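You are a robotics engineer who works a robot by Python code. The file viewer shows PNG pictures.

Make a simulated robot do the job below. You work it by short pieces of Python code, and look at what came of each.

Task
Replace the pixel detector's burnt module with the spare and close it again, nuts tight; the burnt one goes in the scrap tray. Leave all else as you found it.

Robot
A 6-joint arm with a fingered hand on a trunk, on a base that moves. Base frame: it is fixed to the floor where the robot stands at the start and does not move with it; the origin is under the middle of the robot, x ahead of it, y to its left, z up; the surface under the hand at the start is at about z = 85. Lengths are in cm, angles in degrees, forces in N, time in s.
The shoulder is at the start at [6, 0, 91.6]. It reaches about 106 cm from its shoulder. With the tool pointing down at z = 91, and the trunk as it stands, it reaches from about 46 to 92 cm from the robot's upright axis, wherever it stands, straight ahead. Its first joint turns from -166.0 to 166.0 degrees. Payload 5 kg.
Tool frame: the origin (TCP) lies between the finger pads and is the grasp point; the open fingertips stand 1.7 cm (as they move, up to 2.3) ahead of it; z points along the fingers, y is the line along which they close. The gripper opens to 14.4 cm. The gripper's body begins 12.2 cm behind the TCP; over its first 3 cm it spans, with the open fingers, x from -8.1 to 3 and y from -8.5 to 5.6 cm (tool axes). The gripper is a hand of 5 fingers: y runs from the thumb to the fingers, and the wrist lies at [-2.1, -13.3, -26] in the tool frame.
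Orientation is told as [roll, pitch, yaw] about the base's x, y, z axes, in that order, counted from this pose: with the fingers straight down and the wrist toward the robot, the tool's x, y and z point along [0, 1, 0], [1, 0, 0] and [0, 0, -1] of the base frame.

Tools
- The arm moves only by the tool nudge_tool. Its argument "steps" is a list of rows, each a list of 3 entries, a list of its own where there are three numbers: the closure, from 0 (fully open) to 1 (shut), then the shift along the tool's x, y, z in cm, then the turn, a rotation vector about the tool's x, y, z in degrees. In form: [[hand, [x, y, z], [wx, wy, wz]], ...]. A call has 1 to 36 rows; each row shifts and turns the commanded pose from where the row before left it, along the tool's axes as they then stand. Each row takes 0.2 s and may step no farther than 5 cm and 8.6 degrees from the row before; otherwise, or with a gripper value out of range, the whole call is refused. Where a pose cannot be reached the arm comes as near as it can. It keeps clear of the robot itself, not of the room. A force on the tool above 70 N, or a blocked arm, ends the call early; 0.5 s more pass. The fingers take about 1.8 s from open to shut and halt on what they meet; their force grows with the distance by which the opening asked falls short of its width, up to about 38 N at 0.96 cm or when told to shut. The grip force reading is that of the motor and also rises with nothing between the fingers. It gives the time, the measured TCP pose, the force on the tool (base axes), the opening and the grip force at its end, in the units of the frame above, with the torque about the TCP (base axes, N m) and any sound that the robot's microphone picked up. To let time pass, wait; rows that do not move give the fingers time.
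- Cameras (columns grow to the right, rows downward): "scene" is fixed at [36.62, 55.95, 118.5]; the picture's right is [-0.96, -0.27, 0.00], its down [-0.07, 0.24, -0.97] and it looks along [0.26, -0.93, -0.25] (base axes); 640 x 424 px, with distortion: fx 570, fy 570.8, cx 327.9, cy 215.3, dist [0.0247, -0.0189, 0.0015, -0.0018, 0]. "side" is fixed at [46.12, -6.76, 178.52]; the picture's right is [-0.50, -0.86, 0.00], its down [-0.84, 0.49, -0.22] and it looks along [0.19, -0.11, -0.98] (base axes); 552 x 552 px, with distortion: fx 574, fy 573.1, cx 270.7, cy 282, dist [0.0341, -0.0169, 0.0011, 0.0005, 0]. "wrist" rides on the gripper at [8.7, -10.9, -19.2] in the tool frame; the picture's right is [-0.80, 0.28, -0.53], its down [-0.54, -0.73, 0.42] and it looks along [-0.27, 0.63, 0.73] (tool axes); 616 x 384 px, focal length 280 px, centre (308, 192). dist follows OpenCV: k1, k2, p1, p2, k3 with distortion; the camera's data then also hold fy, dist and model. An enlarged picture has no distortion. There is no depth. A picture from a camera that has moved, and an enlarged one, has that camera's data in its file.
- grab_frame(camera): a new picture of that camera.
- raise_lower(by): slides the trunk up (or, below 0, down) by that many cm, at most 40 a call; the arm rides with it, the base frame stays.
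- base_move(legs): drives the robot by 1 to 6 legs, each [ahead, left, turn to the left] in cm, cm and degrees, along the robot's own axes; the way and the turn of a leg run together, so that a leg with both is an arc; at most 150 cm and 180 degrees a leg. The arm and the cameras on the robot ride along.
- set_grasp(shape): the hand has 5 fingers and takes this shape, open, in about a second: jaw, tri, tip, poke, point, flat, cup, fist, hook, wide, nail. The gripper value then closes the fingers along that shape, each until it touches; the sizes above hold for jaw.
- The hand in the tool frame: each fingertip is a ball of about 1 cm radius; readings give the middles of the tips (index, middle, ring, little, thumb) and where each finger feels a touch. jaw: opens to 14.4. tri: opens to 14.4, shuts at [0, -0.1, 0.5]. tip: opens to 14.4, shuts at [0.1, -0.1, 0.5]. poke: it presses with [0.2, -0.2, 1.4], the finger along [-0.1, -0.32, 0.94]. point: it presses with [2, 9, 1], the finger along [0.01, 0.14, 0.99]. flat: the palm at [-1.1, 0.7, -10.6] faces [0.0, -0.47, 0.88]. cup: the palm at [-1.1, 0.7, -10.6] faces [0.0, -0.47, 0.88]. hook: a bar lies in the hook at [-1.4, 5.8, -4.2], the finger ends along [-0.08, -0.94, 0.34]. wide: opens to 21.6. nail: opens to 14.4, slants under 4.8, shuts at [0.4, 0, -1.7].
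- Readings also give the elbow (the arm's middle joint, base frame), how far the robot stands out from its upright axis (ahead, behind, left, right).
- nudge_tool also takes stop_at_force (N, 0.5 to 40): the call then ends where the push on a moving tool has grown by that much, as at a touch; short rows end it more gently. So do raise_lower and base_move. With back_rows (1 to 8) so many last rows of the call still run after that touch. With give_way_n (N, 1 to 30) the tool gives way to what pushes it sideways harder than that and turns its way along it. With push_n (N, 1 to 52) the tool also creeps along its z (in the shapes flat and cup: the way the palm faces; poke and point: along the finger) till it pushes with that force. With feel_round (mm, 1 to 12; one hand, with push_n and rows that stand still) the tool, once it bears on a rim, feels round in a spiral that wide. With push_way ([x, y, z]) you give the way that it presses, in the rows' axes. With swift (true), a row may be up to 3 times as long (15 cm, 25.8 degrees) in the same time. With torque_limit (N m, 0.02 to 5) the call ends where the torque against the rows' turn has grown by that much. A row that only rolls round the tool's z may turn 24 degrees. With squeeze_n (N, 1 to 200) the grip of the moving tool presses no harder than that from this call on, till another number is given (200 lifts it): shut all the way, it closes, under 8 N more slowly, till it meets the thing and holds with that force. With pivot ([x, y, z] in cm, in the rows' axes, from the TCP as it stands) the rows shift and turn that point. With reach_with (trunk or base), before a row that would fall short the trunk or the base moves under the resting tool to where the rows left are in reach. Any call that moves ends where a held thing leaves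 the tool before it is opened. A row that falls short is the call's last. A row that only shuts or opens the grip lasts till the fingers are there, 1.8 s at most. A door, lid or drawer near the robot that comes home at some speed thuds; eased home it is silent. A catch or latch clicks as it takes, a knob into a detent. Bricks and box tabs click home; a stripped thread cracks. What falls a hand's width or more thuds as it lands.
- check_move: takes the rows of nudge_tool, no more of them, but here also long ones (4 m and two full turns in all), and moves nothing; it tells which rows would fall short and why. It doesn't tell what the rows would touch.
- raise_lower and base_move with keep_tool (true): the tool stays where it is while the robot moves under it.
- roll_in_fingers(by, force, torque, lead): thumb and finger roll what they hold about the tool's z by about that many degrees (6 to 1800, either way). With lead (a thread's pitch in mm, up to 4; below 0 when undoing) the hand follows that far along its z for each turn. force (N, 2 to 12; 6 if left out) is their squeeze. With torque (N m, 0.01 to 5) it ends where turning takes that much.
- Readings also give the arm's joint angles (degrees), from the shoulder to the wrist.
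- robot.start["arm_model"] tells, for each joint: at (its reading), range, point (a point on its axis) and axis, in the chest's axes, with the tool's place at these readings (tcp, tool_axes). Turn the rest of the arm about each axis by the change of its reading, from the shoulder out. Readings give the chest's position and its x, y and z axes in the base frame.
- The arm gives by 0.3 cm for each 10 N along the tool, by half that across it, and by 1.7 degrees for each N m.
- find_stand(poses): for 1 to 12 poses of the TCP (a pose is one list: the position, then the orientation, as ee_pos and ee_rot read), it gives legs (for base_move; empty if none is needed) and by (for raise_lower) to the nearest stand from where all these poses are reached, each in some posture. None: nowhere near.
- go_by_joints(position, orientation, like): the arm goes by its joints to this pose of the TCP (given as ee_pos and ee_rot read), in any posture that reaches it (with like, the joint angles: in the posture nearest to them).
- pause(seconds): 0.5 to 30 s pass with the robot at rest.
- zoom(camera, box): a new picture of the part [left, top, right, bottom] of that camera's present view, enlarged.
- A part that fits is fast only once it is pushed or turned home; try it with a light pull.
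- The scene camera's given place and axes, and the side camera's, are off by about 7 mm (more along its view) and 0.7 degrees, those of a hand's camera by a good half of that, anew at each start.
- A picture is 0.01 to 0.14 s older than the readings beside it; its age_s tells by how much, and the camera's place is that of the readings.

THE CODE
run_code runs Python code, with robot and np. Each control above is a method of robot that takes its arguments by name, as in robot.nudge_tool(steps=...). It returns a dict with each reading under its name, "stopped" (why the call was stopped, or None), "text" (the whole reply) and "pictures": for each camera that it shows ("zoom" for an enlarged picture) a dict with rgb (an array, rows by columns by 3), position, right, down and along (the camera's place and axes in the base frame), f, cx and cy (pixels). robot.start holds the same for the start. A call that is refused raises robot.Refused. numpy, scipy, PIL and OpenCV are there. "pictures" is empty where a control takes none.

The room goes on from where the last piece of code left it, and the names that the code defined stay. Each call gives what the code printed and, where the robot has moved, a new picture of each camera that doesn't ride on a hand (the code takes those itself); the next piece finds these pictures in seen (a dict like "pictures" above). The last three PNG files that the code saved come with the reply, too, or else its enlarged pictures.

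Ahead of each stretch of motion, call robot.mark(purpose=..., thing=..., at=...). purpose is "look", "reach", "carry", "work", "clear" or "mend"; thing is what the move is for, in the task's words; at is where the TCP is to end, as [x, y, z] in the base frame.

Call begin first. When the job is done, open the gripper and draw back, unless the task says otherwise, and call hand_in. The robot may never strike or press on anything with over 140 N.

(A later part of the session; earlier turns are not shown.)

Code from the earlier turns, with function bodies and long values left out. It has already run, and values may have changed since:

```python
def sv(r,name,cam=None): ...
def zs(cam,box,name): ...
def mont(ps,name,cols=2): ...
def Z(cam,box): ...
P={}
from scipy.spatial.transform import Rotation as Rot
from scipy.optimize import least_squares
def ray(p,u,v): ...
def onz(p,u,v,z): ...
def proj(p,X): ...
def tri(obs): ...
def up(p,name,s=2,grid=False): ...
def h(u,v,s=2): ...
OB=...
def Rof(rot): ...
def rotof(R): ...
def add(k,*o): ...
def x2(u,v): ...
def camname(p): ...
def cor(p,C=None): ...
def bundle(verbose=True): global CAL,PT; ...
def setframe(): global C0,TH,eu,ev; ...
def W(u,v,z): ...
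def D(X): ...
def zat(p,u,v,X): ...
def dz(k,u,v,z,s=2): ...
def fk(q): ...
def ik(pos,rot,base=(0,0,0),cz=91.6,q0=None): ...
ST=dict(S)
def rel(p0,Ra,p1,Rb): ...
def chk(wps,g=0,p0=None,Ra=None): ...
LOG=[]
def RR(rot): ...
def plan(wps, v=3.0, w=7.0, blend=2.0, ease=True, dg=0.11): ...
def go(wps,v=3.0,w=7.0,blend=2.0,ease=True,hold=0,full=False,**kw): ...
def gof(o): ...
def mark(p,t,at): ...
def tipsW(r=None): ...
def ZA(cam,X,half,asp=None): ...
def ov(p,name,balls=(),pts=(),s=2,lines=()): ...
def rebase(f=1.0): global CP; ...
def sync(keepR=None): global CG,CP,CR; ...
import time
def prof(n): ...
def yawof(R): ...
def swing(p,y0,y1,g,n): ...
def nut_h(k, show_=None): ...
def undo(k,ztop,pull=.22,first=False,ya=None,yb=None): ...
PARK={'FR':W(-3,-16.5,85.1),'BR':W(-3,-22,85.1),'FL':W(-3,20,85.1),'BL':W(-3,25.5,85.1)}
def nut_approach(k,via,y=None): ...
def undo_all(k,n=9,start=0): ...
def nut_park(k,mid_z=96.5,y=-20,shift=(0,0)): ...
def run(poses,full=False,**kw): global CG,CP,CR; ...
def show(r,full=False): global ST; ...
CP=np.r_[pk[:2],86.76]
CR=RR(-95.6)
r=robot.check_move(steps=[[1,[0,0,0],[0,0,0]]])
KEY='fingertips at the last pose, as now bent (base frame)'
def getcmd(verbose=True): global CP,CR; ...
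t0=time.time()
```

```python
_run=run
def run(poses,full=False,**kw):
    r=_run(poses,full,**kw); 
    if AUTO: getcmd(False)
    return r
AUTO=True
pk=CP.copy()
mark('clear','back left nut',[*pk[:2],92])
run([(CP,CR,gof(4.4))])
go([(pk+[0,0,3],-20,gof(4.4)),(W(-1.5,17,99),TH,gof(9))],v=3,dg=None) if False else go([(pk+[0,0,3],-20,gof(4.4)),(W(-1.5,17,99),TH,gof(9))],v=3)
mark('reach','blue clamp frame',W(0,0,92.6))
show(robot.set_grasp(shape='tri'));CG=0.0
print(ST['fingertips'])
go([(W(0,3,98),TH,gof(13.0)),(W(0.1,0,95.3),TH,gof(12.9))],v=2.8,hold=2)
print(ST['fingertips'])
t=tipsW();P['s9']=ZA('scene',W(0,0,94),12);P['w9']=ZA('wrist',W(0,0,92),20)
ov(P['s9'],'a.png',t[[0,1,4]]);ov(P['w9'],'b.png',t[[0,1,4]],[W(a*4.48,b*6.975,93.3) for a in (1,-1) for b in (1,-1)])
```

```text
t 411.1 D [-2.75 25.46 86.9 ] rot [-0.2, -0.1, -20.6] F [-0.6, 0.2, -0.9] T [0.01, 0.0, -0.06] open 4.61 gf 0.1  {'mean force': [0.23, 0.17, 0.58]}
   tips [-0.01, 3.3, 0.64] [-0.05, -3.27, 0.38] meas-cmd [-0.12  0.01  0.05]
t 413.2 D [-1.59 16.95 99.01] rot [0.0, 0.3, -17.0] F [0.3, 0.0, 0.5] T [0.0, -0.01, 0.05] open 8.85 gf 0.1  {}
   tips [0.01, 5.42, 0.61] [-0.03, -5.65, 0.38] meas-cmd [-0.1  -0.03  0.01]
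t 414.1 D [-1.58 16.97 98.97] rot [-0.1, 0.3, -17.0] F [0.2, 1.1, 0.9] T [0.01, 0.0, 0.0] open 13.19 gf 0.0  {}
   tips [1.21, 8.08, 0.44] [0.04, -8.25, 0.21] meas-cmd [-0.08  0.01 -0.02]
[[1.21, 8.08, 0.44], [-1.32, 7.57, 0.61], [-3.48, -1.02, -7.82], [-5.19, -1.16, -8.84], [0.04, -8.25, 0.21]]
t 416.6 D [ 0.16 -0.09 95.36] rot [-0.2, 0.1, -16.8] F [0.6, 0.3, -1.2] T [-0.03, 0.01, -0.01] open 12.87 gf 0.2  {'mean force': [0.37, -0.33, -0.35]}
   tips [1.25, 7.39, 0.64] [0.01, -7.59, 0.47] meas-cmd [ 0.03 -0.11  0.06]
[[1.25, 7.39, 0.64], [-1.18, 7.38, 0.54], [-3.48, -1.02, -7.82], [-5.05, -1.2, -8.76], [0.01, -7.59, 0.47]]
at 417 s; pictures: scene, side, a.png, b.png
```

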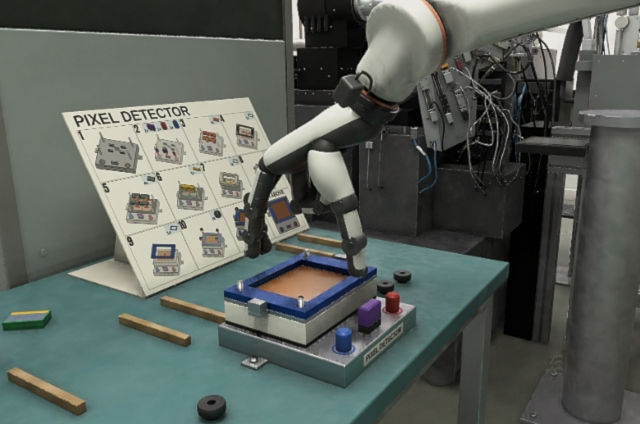

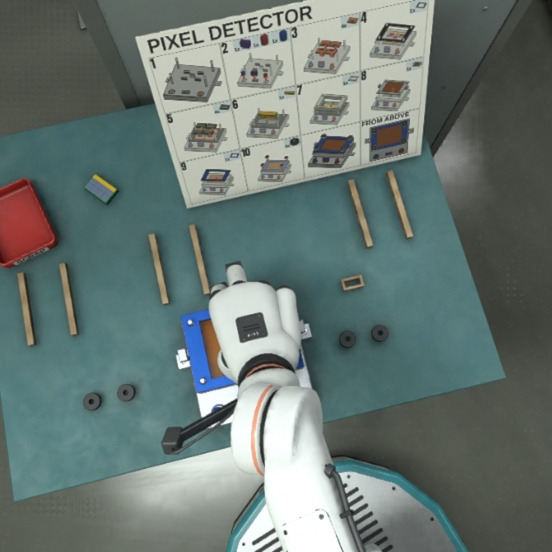

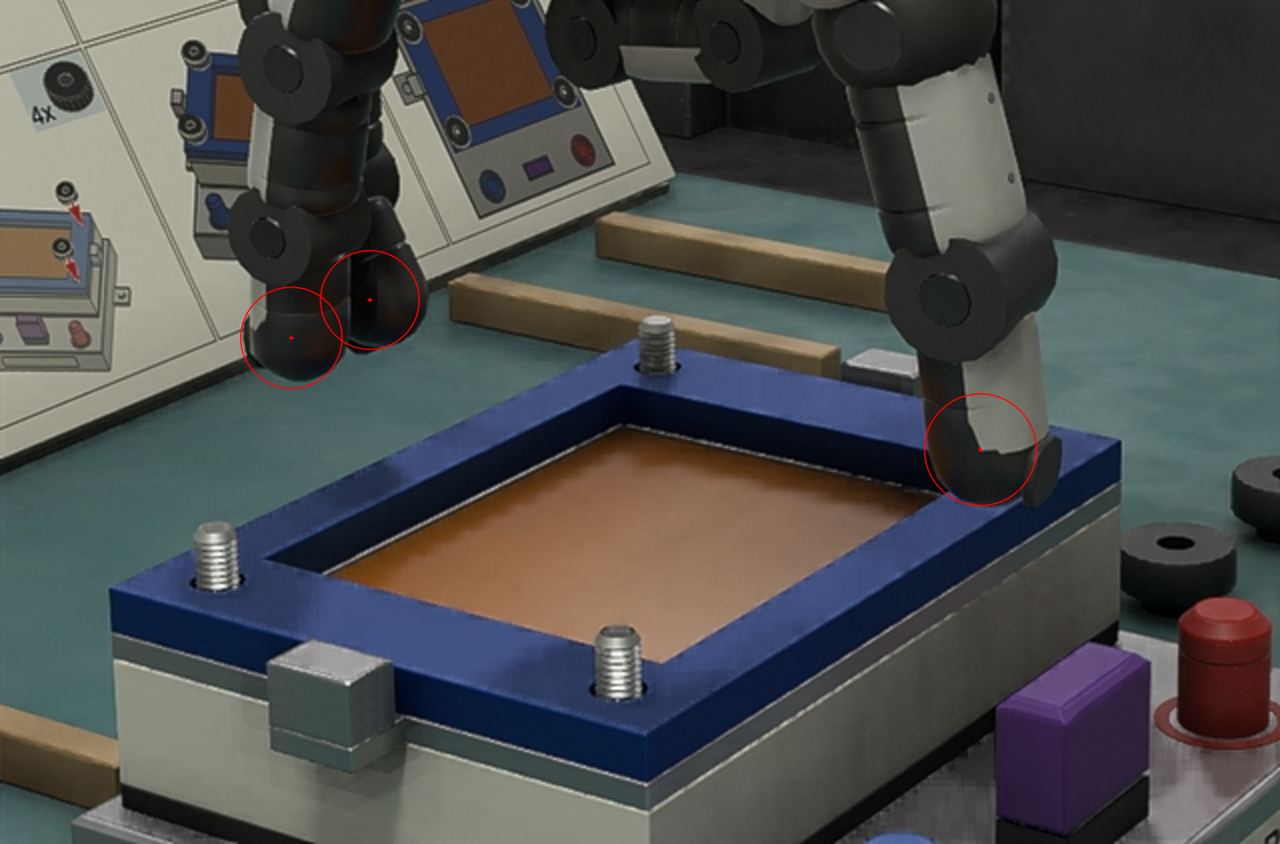

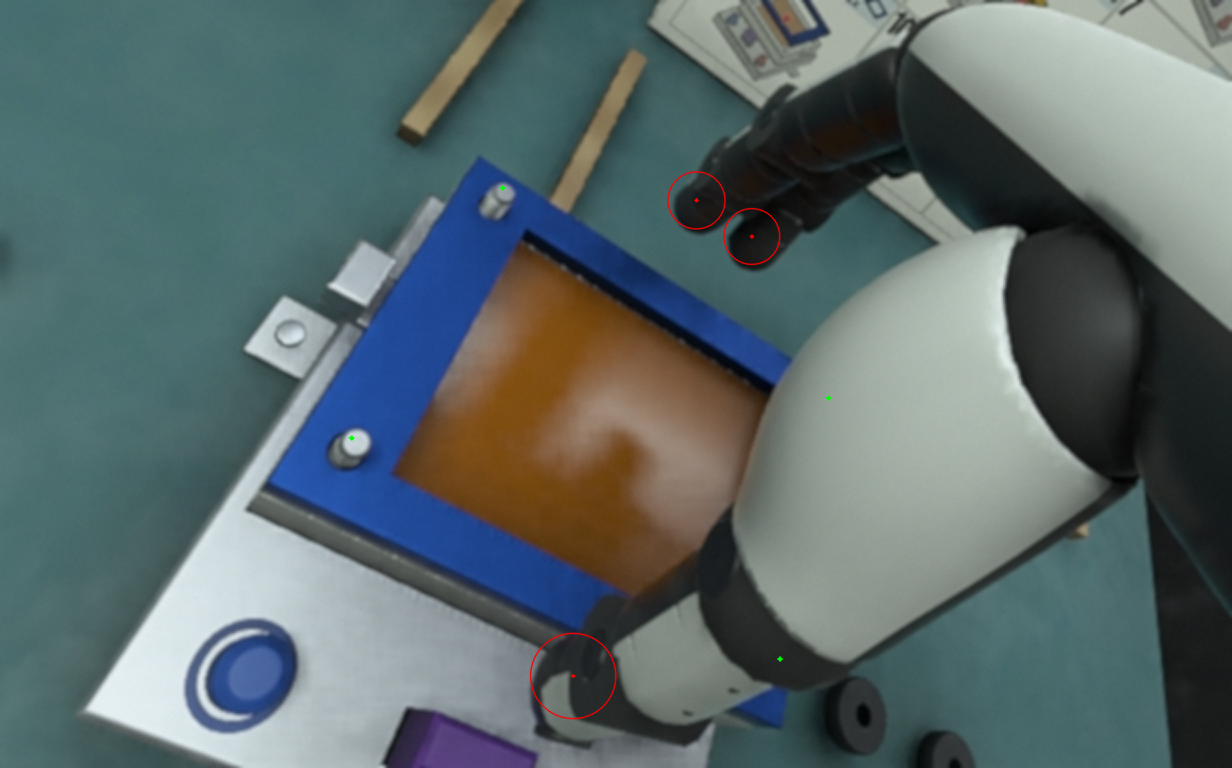

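```python
ZF=92.66
r=go([(W(0.12,0,ZF),TH,gof(12.9))],v=.6,ease=False,stop_at_force=4)
if not r['stopped']:
    r=run([(W(0.05,0,ZF),RR(TH),gof(12.5)),(W(0.05,0,ZF),RR(TH),1.0)]+[(W(0.05,0,ZF),RR(TH),1.0)]*3,squeeze_n=14)
    print(ST['fingertips'])
t=tipsW();print([D(x) for x in t[[0,1,4]]])
ov(ZA('scene',W(0,0,92),10),'a.png',t[[0,1,4]]);ov(ZA('scene',W(-7,0,91.5),3.5),'b.png',t[[0,1,4]],s=1)
```

```text
t 418.1 D [ 0.03  0.01 92.66] rot [-0.2, 0.1, -16.8] F [-0.6, -0.1, -0.2] T [0.01, -0.02, 0.01] open 12.86 gf 0.1  {}
   tips [1.26, 7.41, 0.57] [0.01, -7.59, 0.47] meas-cmd [-0.09  0.04  0.  ]
t 420.0 D [ 0.01 -0.   92.68] rot [-0.2, 0.2, -16.8] F [0.0, -0.2, 0.0] T [-0.02, 0.02, -0.03] open 11.67 gf 13.9  {'mean force': [-0.68, -0.09, -0.14], 'touch': [[1.17, 6.03, 0.59], [-1.12, 6.01, 0.56], None, None, [0.06, -5.95, 0.53]]}
   tips [1.14, 6.76, 0.59] [0.08, -6.82, 0.5] meas-cmd [-0.04  0.01  0.02]
[[1.14, 6.76, 0.59], [-1.16, 6.81, 0.59], [-3.52, -0.86, -9.2], [-5.21, -0.97, -9.96], [0.08, -6.82, 0.5]]
[array([ 6.77,  1.13, 92.06]), array([ 6.82, -1.17, 92.07]), array([-6.81,  0.08, 92.2 ])]
at 420 s; pictures: scene, side, a.png, b.png
```

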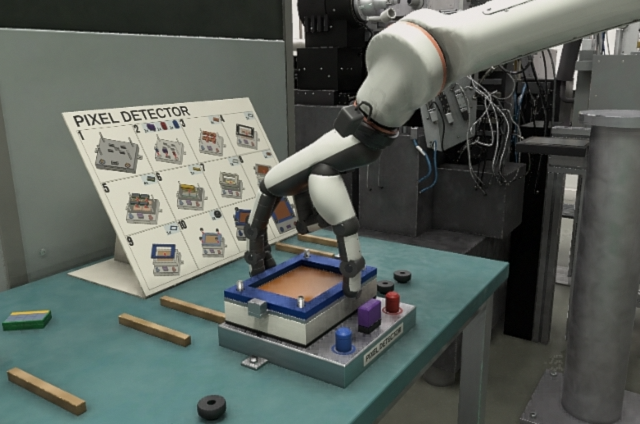

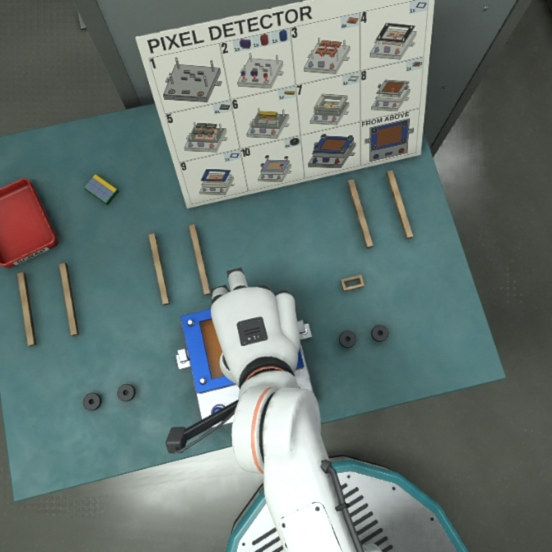

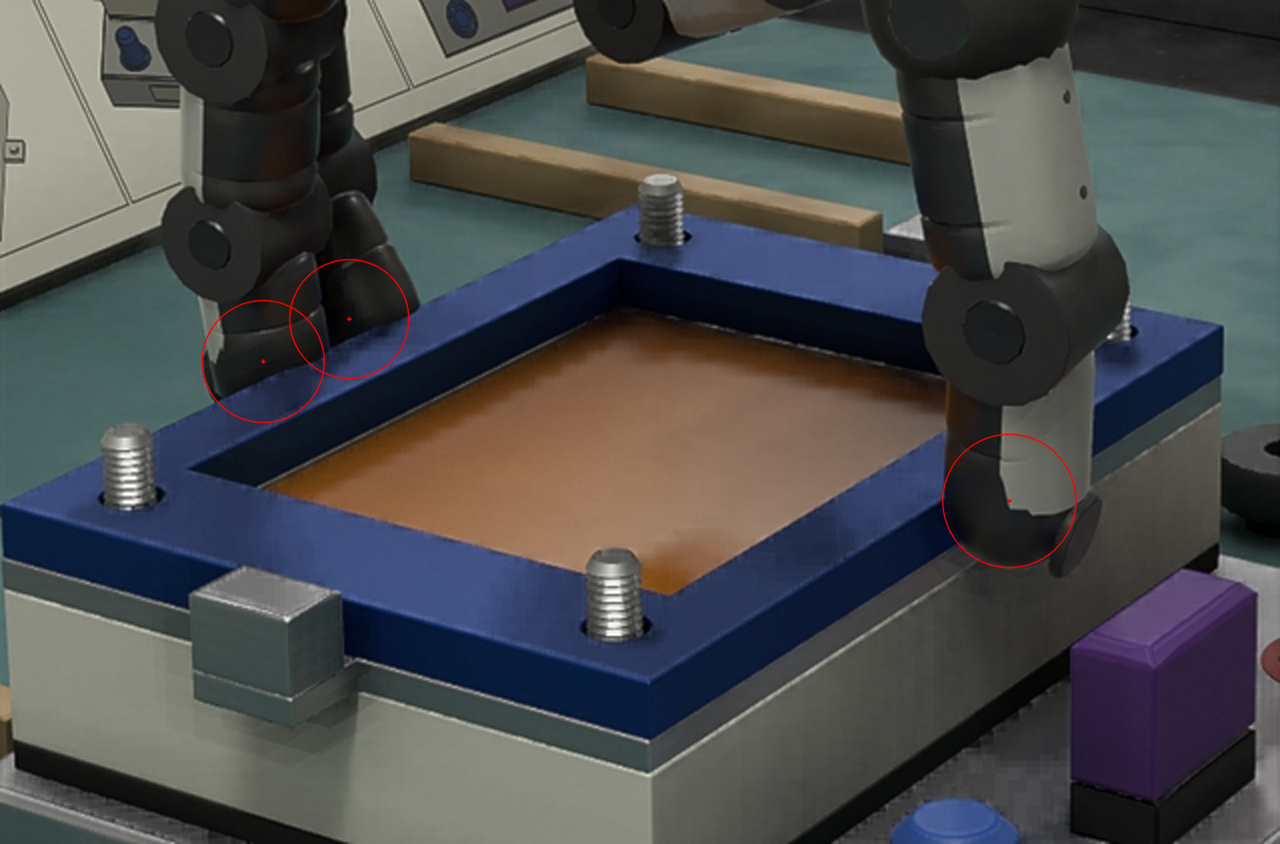

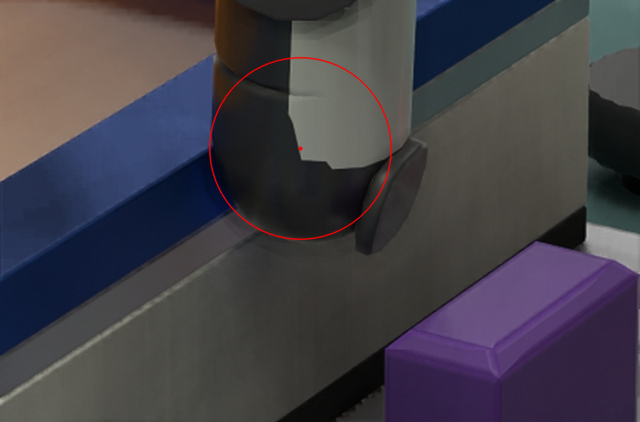

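```python
REF={}
REF['frame_on']=ZA('wrist',W(0,4,92),14)
mark('carry','blue clamp frame',W(14.45,29.9,87.5))
r=go([(W(0.05,0,ZF+2.6),TH,1.0)],v=.5,hold=2,stop_at_force=10)
REF['frame_up']=ZA('wrist',W(0,4,94.6),14)
def rect(u0,v0,du,dv,z,ang=0):
    c,s_=np.cos(np.radians(ang)),np.sin(np.radians(ang))
    return [W(u0+c*a*du-s_*b*dv,v0+s_*a*du+c*b*dv,z) for a,b in [(1,1),(1,-1),(-1,-1),(-1,1),(1,1)]]
ov(ZA('scene',W(0,0,93),11),'a.png',lines=[rect(0,0,5.95,8.25,94.82)])
mont([REF['frame_on'],REF['frame_up']],'b.png')
```

```text
t 422.2 D [-0.02  0.04 95.2 ] rot [-0.3, 0.1, -16.8] F [-0.9, 0.1, -1.6] T [0.0, -0.01, 0.01] open 11.67 gf 13.3  {'mean force': [-0.4, -0.54, -2.04], 'touch': [[1.16, 6.02, 0.57], [-1.18, 6.01, 0.5], None, None, [-0.03, -6.02, 0.53]]}
   tips [1.14, 6.76, 0.59] [0.08, -6.82, 0.5] meas-cmd [-0.06  0.06 -0.06]
at 422 s; pictures: scene, side, a.png, b.png
```

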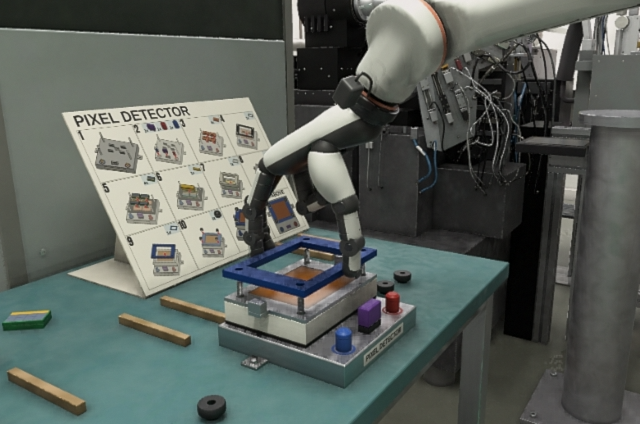

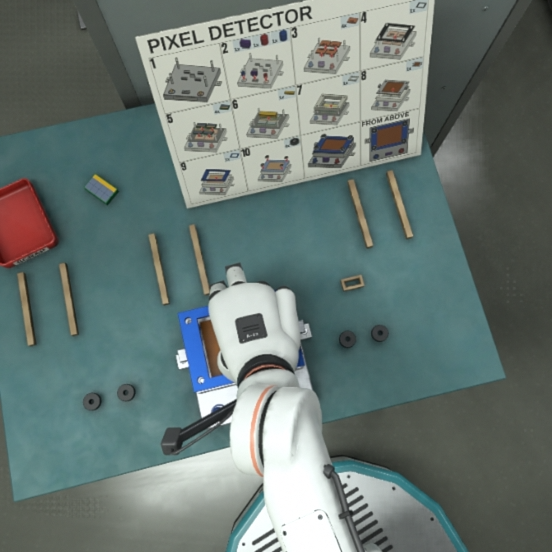

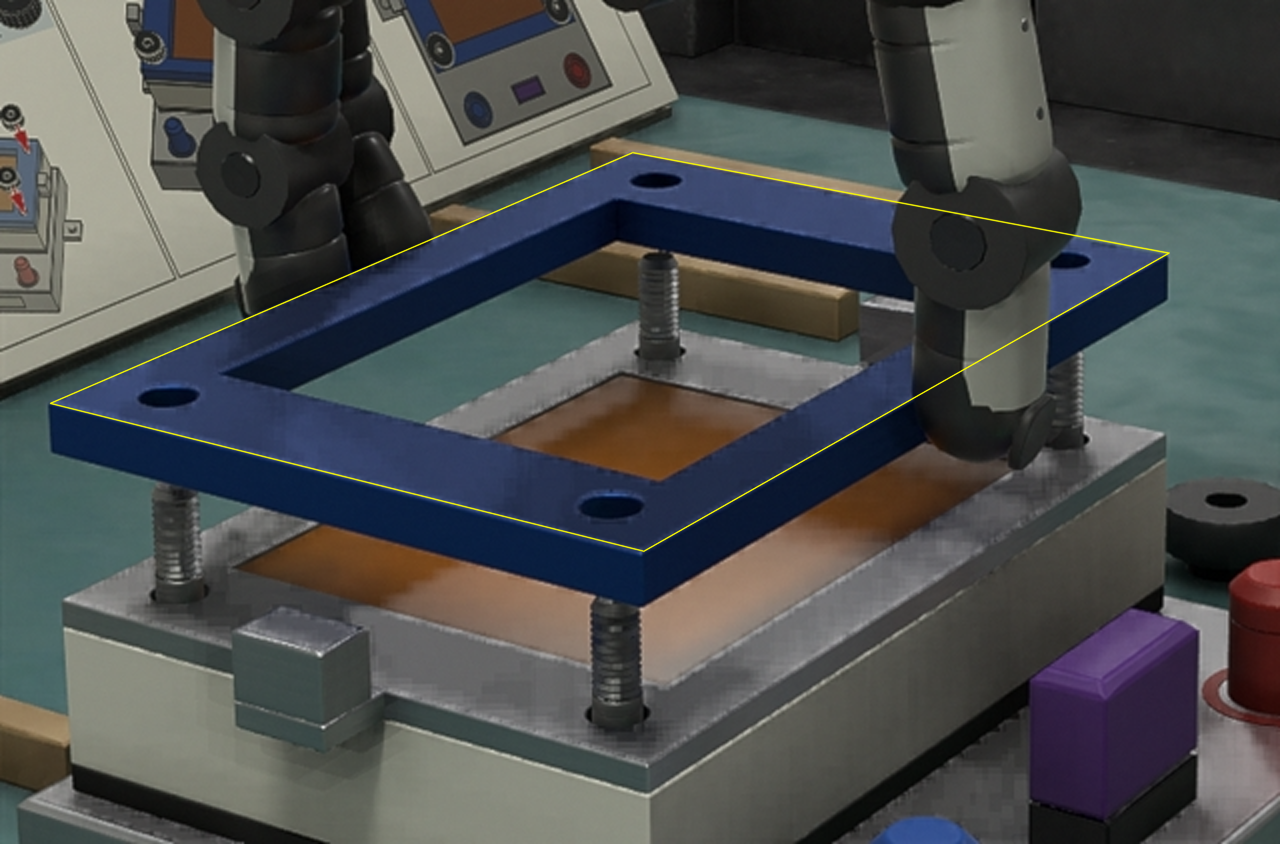

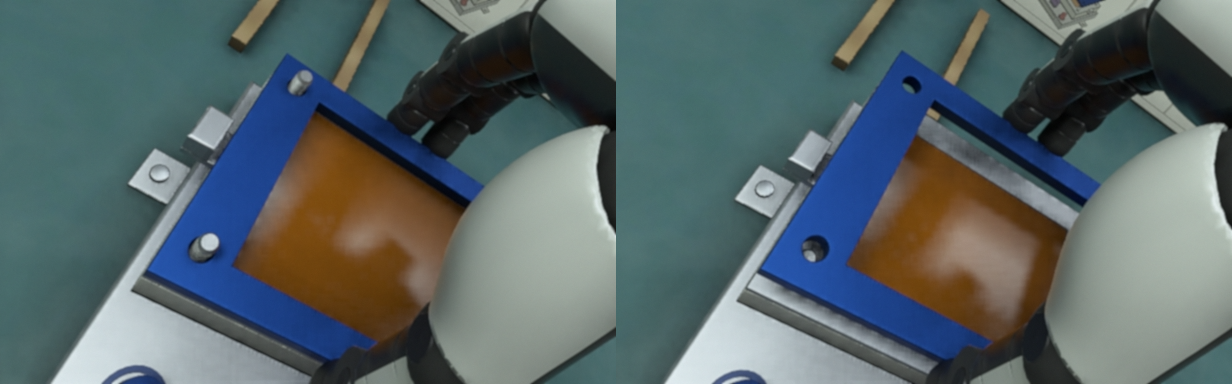

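```python
RB=(14.45,29.9);RA=(15.92,7.47);RC=(16.8,-27.92)
go([(W(0.05,1.5,96.5),TH,1),(W(9,20,96),TH,1),(W(RB[0]+.05,RB[1],92),TH,1),(W(RB[0]+.05,RB[1],88.2),TH,1)],v=2.6,blend=3)
r=go([(W(RB[0]+.05,RB[1],87.35),TH,1)],v=.3,ease=False,hold=2,stop_at_force=3)
ov(ZA('wrist',W(RB[0],RB[1]+2,87),15),'a.png',lines=[rect(*RB,5.95,8.25,87.07)])
```

```text
t 426.1 D [14.55 29.82 88.33] rot [-0.3, 0.1, -16.8] F [-0.5, -0.6, -2.0] T [0.02, -0.04, 0.01] open 11.62 gf 13.9  {'touch': [[1.19, 6.07, 0.56], [-1.15, 5.97, 0.55], None, None, [0.0, -6.03, 0.48]]}
   tips [1.14, 6.76, 0.59] [0.08, -6.82, 0.5] meas-cmd [ 0.02 -0.09  0.13]
   (commanded pose taken from the reading)
t 427.5 D [14.53 29.8  87.58] rot [-0.3, 0.2, -16.8] F [-0.8, 1.0, -0.8] T [0.04, 0.01, 0.0] open 11.62 gf 14.1 STOP stopped in row 5: the force on the tool changed by as much as was aske {'mean force': [-0.15, 0.49, 1.32], 'touch': [[1.18, 5.98, 0.6], [-1.27, 5.91, 0.62], None, None, [0.01, -5.99, 0.44]]}
   tips [1.14, 6.76, 0.59] [0.08, -6.82, 0.5] meas-cmd [0. 0. 0.]
at 428 s; pictures: scene, side, a.png
```

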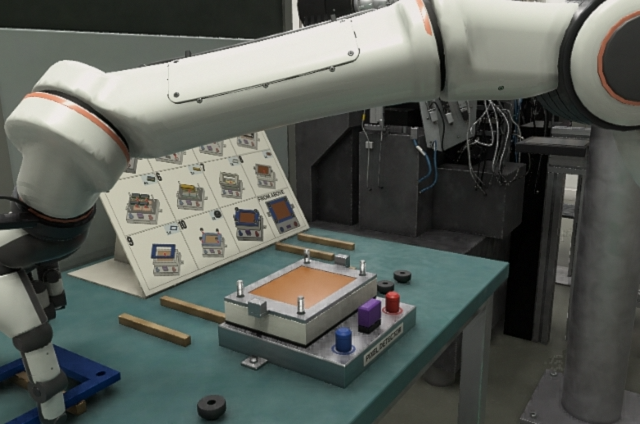

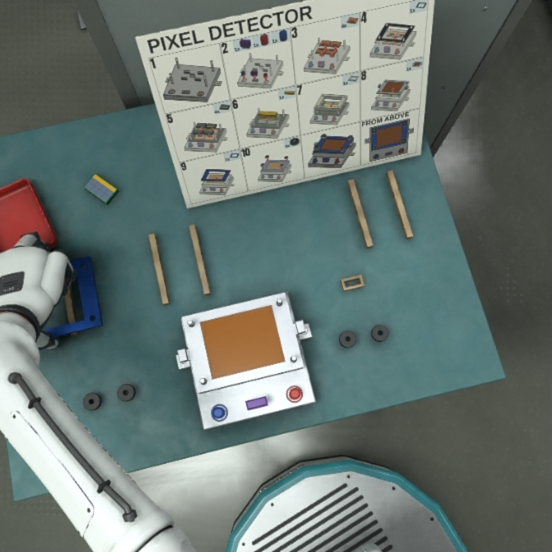

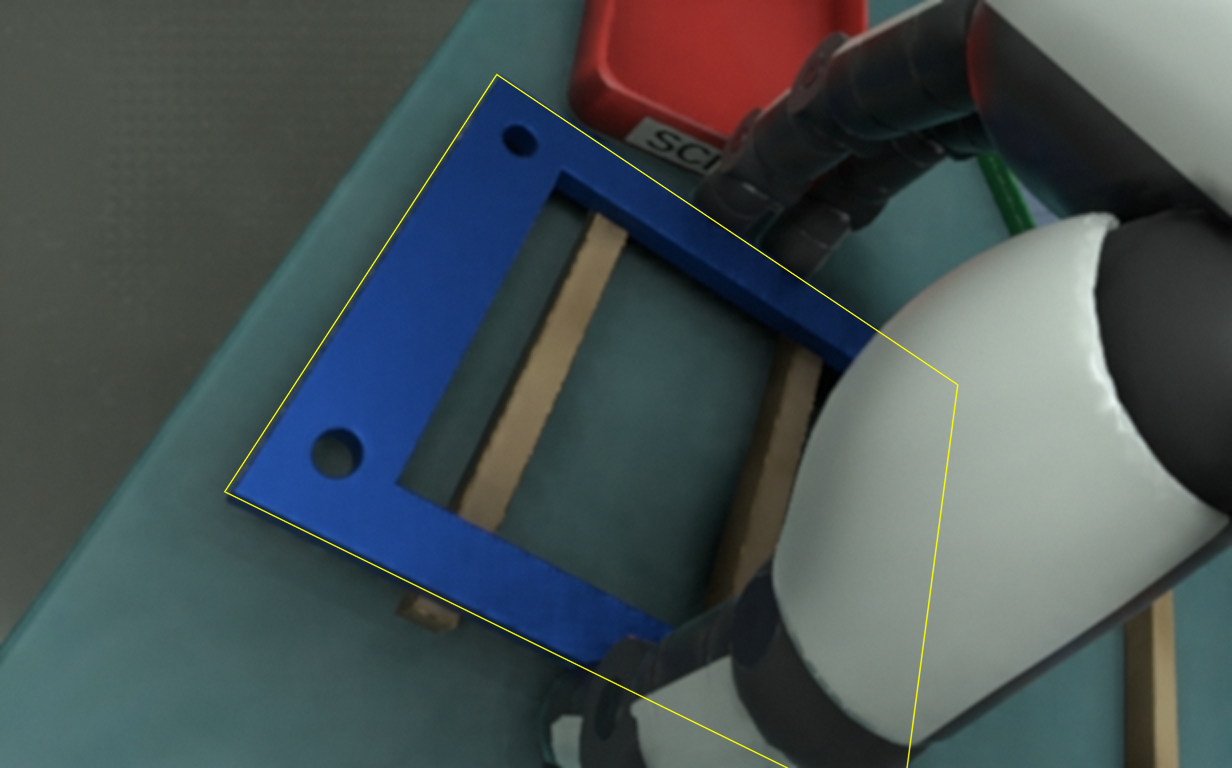

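```python
print(D(CP),rotof(CR)); SET={'frame':(CP.copy(),CR.copy())}
mark('clear','blue clamp frame',W(*RB,92))
run([(CP,CR,gof(12.6))])
mark('reach','window',W(0.1,0,92.1))
p=CP.copy()
go([(p+[0,0,3.5],TH,gof(12.6)),(W(9,19,97),TH,gof(12.7)),(W(.17,1,97),TH,gof(12.7)),(W(.17,0,93.8),TH,gof(12.7))],v=3,blend=2.5)
ZW=92.1
r=go([(W(0.17,0,ZW),TH,gof(12.7))],v=.45,ease=False,stop_at_force=3)
t=tipsW();print([D(x) for x in t[[0,1,4]]])
ov(ZA('scene',W(-7,0,91.5),3.5),'b.png',t[[0,1,4]],s=1)
```

```text
[14.56 29.84 87.56] [ -0.08   0.03 -16.78]
t 428.8 D [14.66 29.98 87.47] rot [-0.3, 0.1, -16.8] F [0.5, 1.1, -0.5] T [0.02, 0.01, 0.01] open 12.55 gf 0.0  {'mean force': [-0.06, -0.18, -0.28]}
   tips [1.17, 7.26, 0.67] [0.04, -7.4, 0.38] meas-cmd [ 0.14  0.11 -0.09]
t 433.0 D [ 0.08  0.02 93.68] rot [-0.3, 0.1, -16.8] F [1.1, 0.5, 0.5] T [-0.04, 0.02, 0.03] open 12.72 gf 0.2  {}
   tips [1.29, 7.41, 0.61] [0.07, -7.56, 0.4] meas-cmd [-0.08  0.04 -0.12]
t 434.2 D [ 0.05  0.09 92.06] rot [-0.2, 0.1, -16.8] F [0.3, -0.5, -0.2] T [0.0, -0.03, 0.03] open 12.72 gf 0.0  {}
   tips [1.29, 7.41, 0.61] [0.07, -7.56, 0.4] meas-cmd [-0.08  0.12 -0.04]
[array([ 7.46,  1.38, 91.43]), array([ 7.38, -1.1 , 91.5 ]), array([-7.51,  0.16, 91.67])]
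at 434 s; pictures: scene, side, b.png
```

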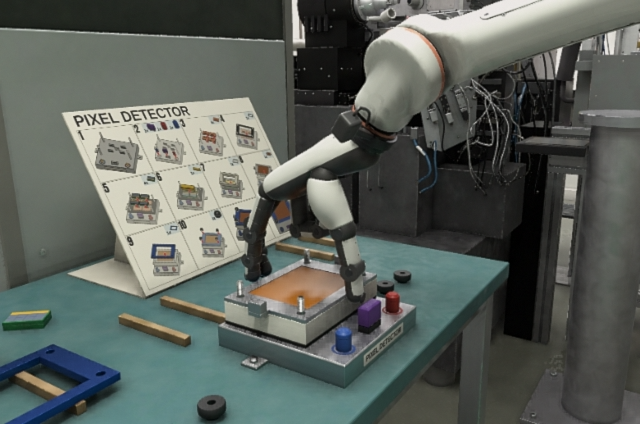

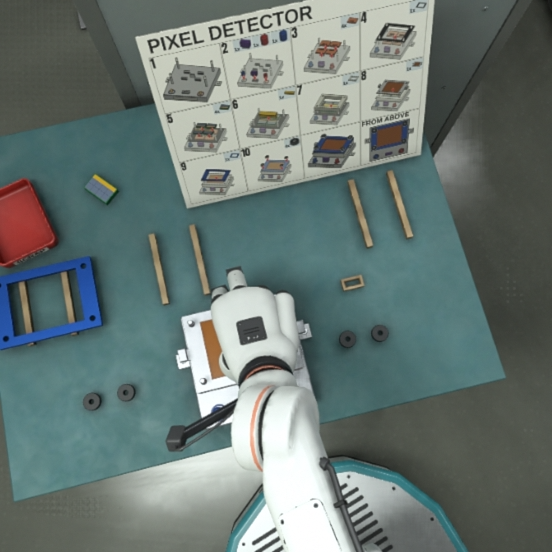

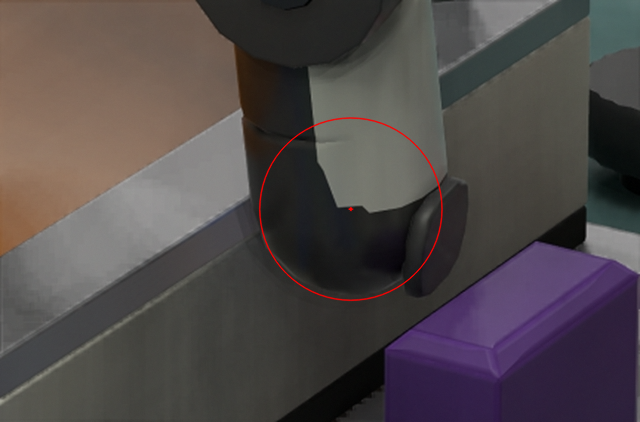

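```python
pw=W(0.08,0,ZW)
r=run([(pw,RR(TH),gof(12.3)),(pw,RR(TH),1.0)]+[(pw,RR(TH),1.0)]*3,squeeze_n=13)
REF['win_on']=ZA('wrist',W(0,4,91.4),14)
mark('carry','window',W(*RA,87.45))
r=go([(W(0.08,0,ZW+3.0),TH,1.0)],v=.5,hold=2,stop_at_force=9)
REF['win_up']=ZA('wrist',W(0,4,94.4),14)
ov(ZA('scene',W(0,0,93),11),'a.png',lines=[rect(0,0,5.95,8.25,94.4)])
mont([REF['win_on'],REF['win_up']],'b.png')
```

```text
t 436.3 D [ 0.22  0.1  92.17] rot [-0.2, 0.2, -16.8] F [1.1, -0.5, 1.2] T [0.03, 0.06, -0.03] open 11.58 gf 5.3  {'mean force': [0.06, -0.12, 1.68], 'touch': [[1.21, 5.87, 0.79], [-1.2, 5.89, 0.82], None, None, [0.07, -6.14, 0.86]]}
   tips [1.19, 6.65, 0.65] [-0.01, -6.94, 0.53] meas-cmd [0.16 0.06 0.07]
   (commanded pose taken from the reading)
t 437.7 D [ 0.1   0.05 93.17] rot [-0.2, 0.1, -16.8] F [0.7, -1.3, 0.2] T [0.0, 0.01, 0.01] open 9.5 gf 10.6 STOP stopped in row 5: the held thing left the tool; the commanded pose is  {}
   tips [1.15, 5.85, 0.63] [-0.02, -5.38, 0.51] meas-cmd [0. 0. 0.]
at 438 s; pictures: scene, side, a.png, b.png
```

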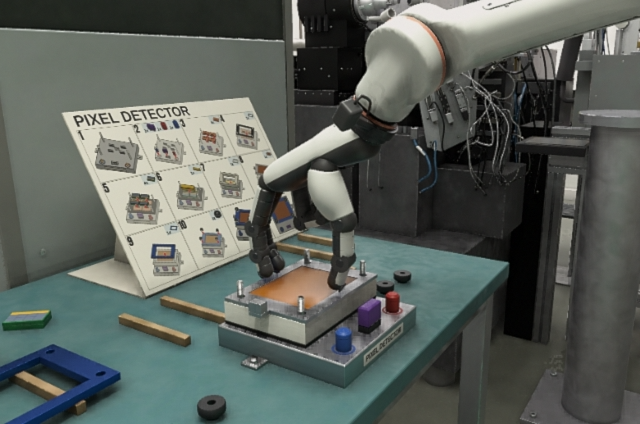

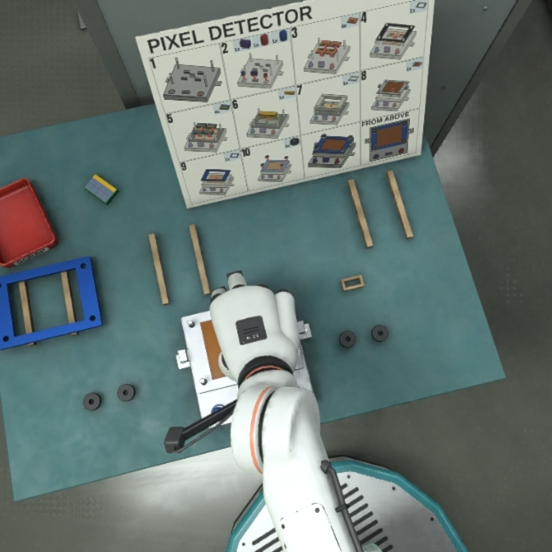

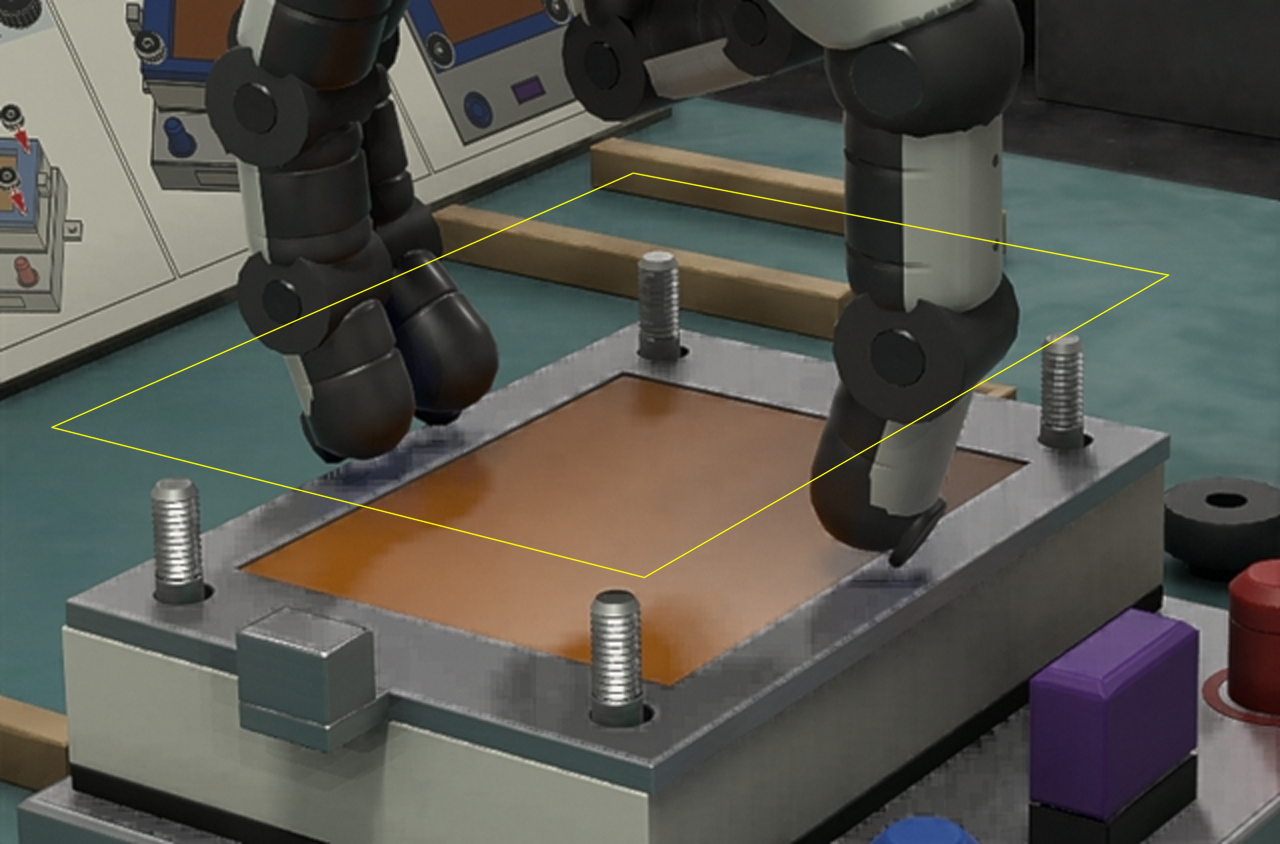

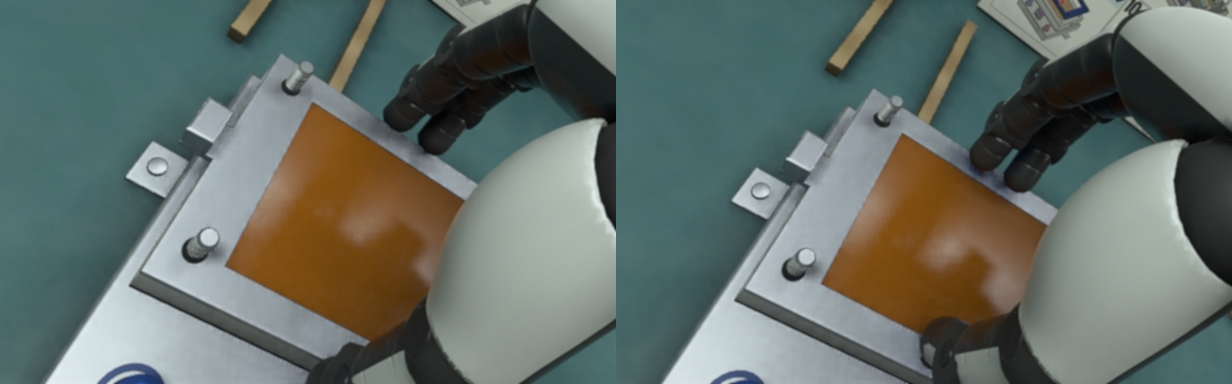

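```python
print(LOG[-1]['stopped'],D(CP))
mark('mend','spacer frame with window',W(0.1,0,90.95))
r=run([(W(.17,0,93.5),RR(TH),gof(11.5)),(W(.17,0,93.5),RR(TH),gof(12.7)),(W(.17,0,93.5),RR(TH),gof(12.7))])
ZS=90.95
if r['opening']>12.5:
    r=go([(W(0.17,0,ZS),TH,gof(12.7))],v=.45,ease=False,stop_at_force=3)
t=tipsW();print([D(x) for x in t[[0,1,4]]])
ov(ZA('scene',W(-7,0,91),3.5),'b.png',t[[0,1,4]],s=1);ov(ZA('wrist',W(0,2,91.4),14),'a.png',t[[0,1,4]])
```

```text
stopped in row 5: the held thing left the tool; the commanded pose is now the measured one [ 0.05  0.02 93.25]
t 439.4 D [ 0.25 -0.04 93.4 ] rot [-0.2, 0.1, -16.8] F [-0.1, -0.3, -0.1] T [-0.02, -0.02, 0.0] open 12.97 gf 0.1  {'mean force': [0.07, 0.02, 0.12]}
   tips [1.2, 7.27, 0.58] [0.0, -7.48, 0.57] meas-cmd [ 0.07 -0.07 -0.1 ]
t 441.0 D [ 0.14  0.04 91.03] rot [-0.2, 0.1, -16.8] F [-0.3, -0.1, -0.4] T [-0.02, -0.03, -0.02] open 12.97 gf 0.1  {}
   tips [1.2, 7.27, 0.58] [0.0, -7.48, 0.57] meas-cmd [-0.01  0.04  0.08]
[array([ 7.41,  1.23, 90.43]), array([ 7.48, -1.18, 90.34]), array([-7.34,  0.04, 90.47])]
at 441 s; pictures: scene, side, b.png, a.png
```

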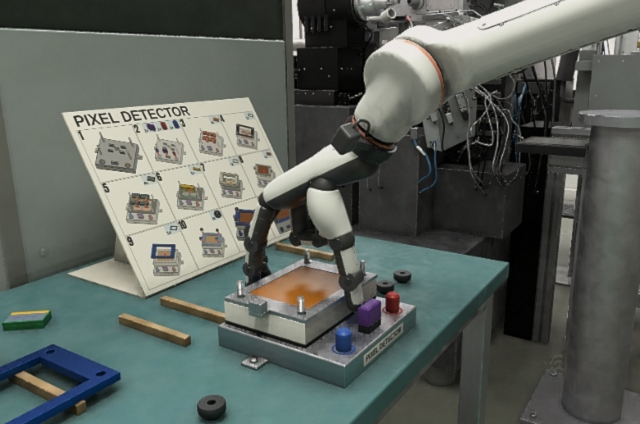

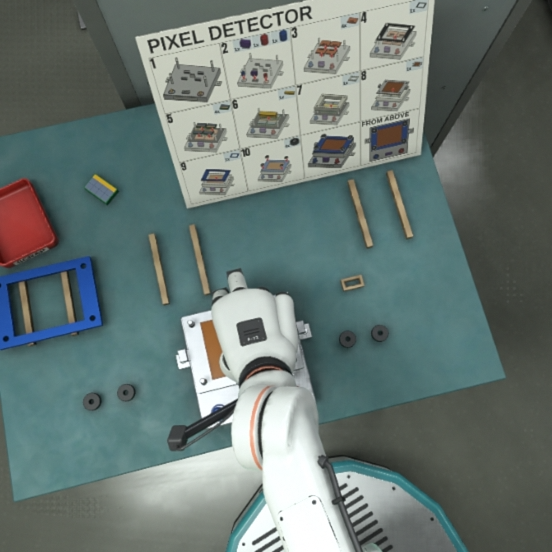

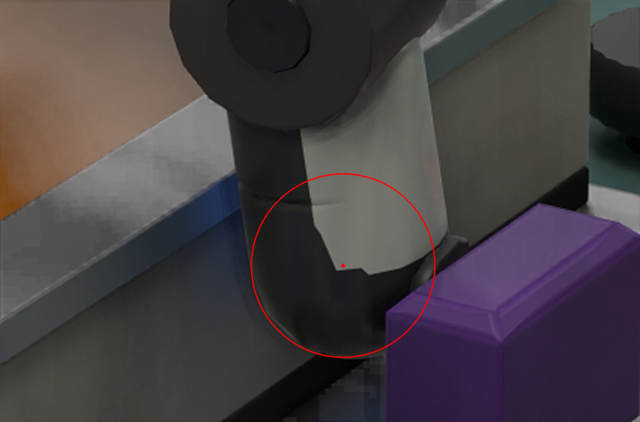

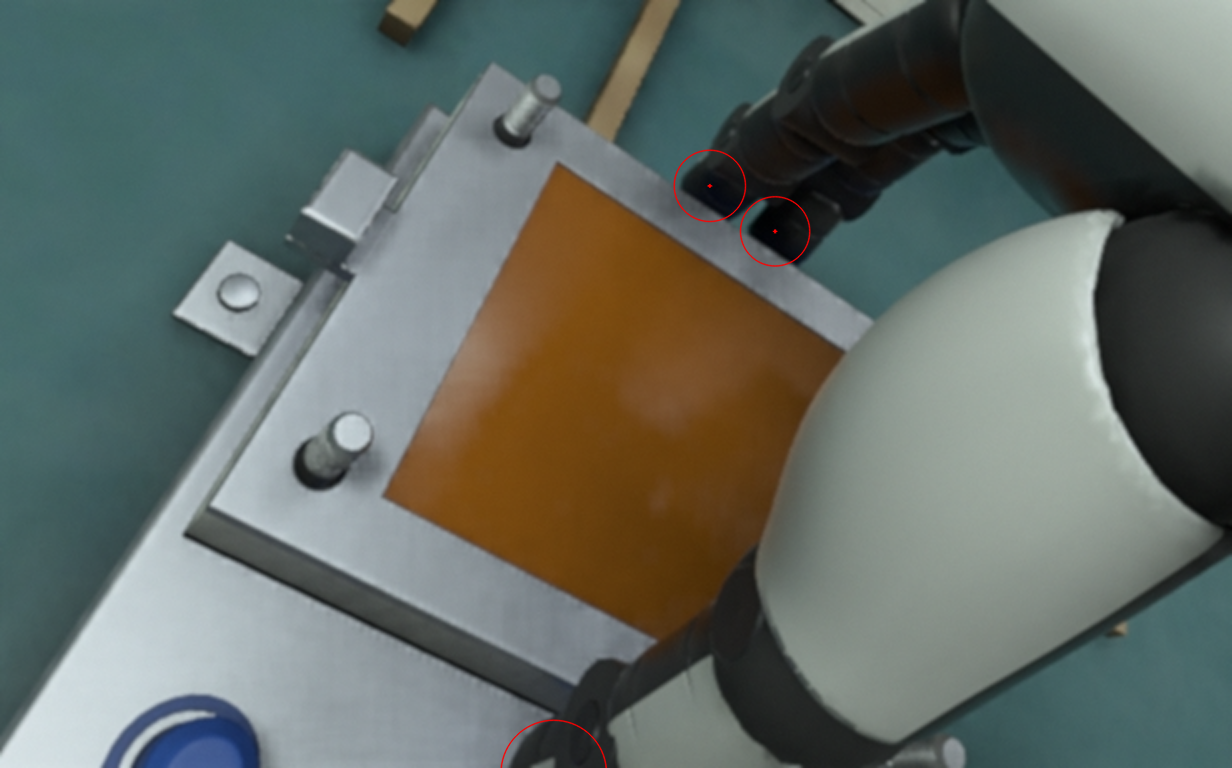

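```python
pw=W(0.07,0,ZS)
r=run([(pw,RR(TH),gof(12.3)),(pw,RR(TH),1.0)]+[(pw,RR(TH),1.0)]*3,squeeze_n=18)
t=tipsW();print([D(x) for x in t[[0,1,4]]])
REF['sp_on']=ZA('wrist',W(0,4,91.4),14)
ov(ZA('scene',W(0,0,91.5),11),'a.png');ov(REF['sp_on'],'b.png',t[[0,1,4]])
```

```text
t 442.8 D [ 0.07  0.01 90.95] rot [-0.1, 0.1, -16.8] F [1.9, -0.1, -0.4] T [-0.04, -0.09, 0.05] open 12.4 gf 18.6  {'mean force': [1.23, -0.32, -0.4], 'touch': [[1.21, 6.0, 0.28], [-1.19, 5.96, 0.49], None, None, [0.07, -6.01, 0.04]]}
   tips [1.26, 6.68, 0.56] [0.03, -6.98, 0.62] meas-cmd [0.   0.01 0.  ]
[array([ 6.75,  1.27, 90.38]), array([ 6.77, -1.21, 90.34]), array([-6.91,  0.05, 90.34])]
at 443 s; pictures: scene, side, a.png, b.png
```

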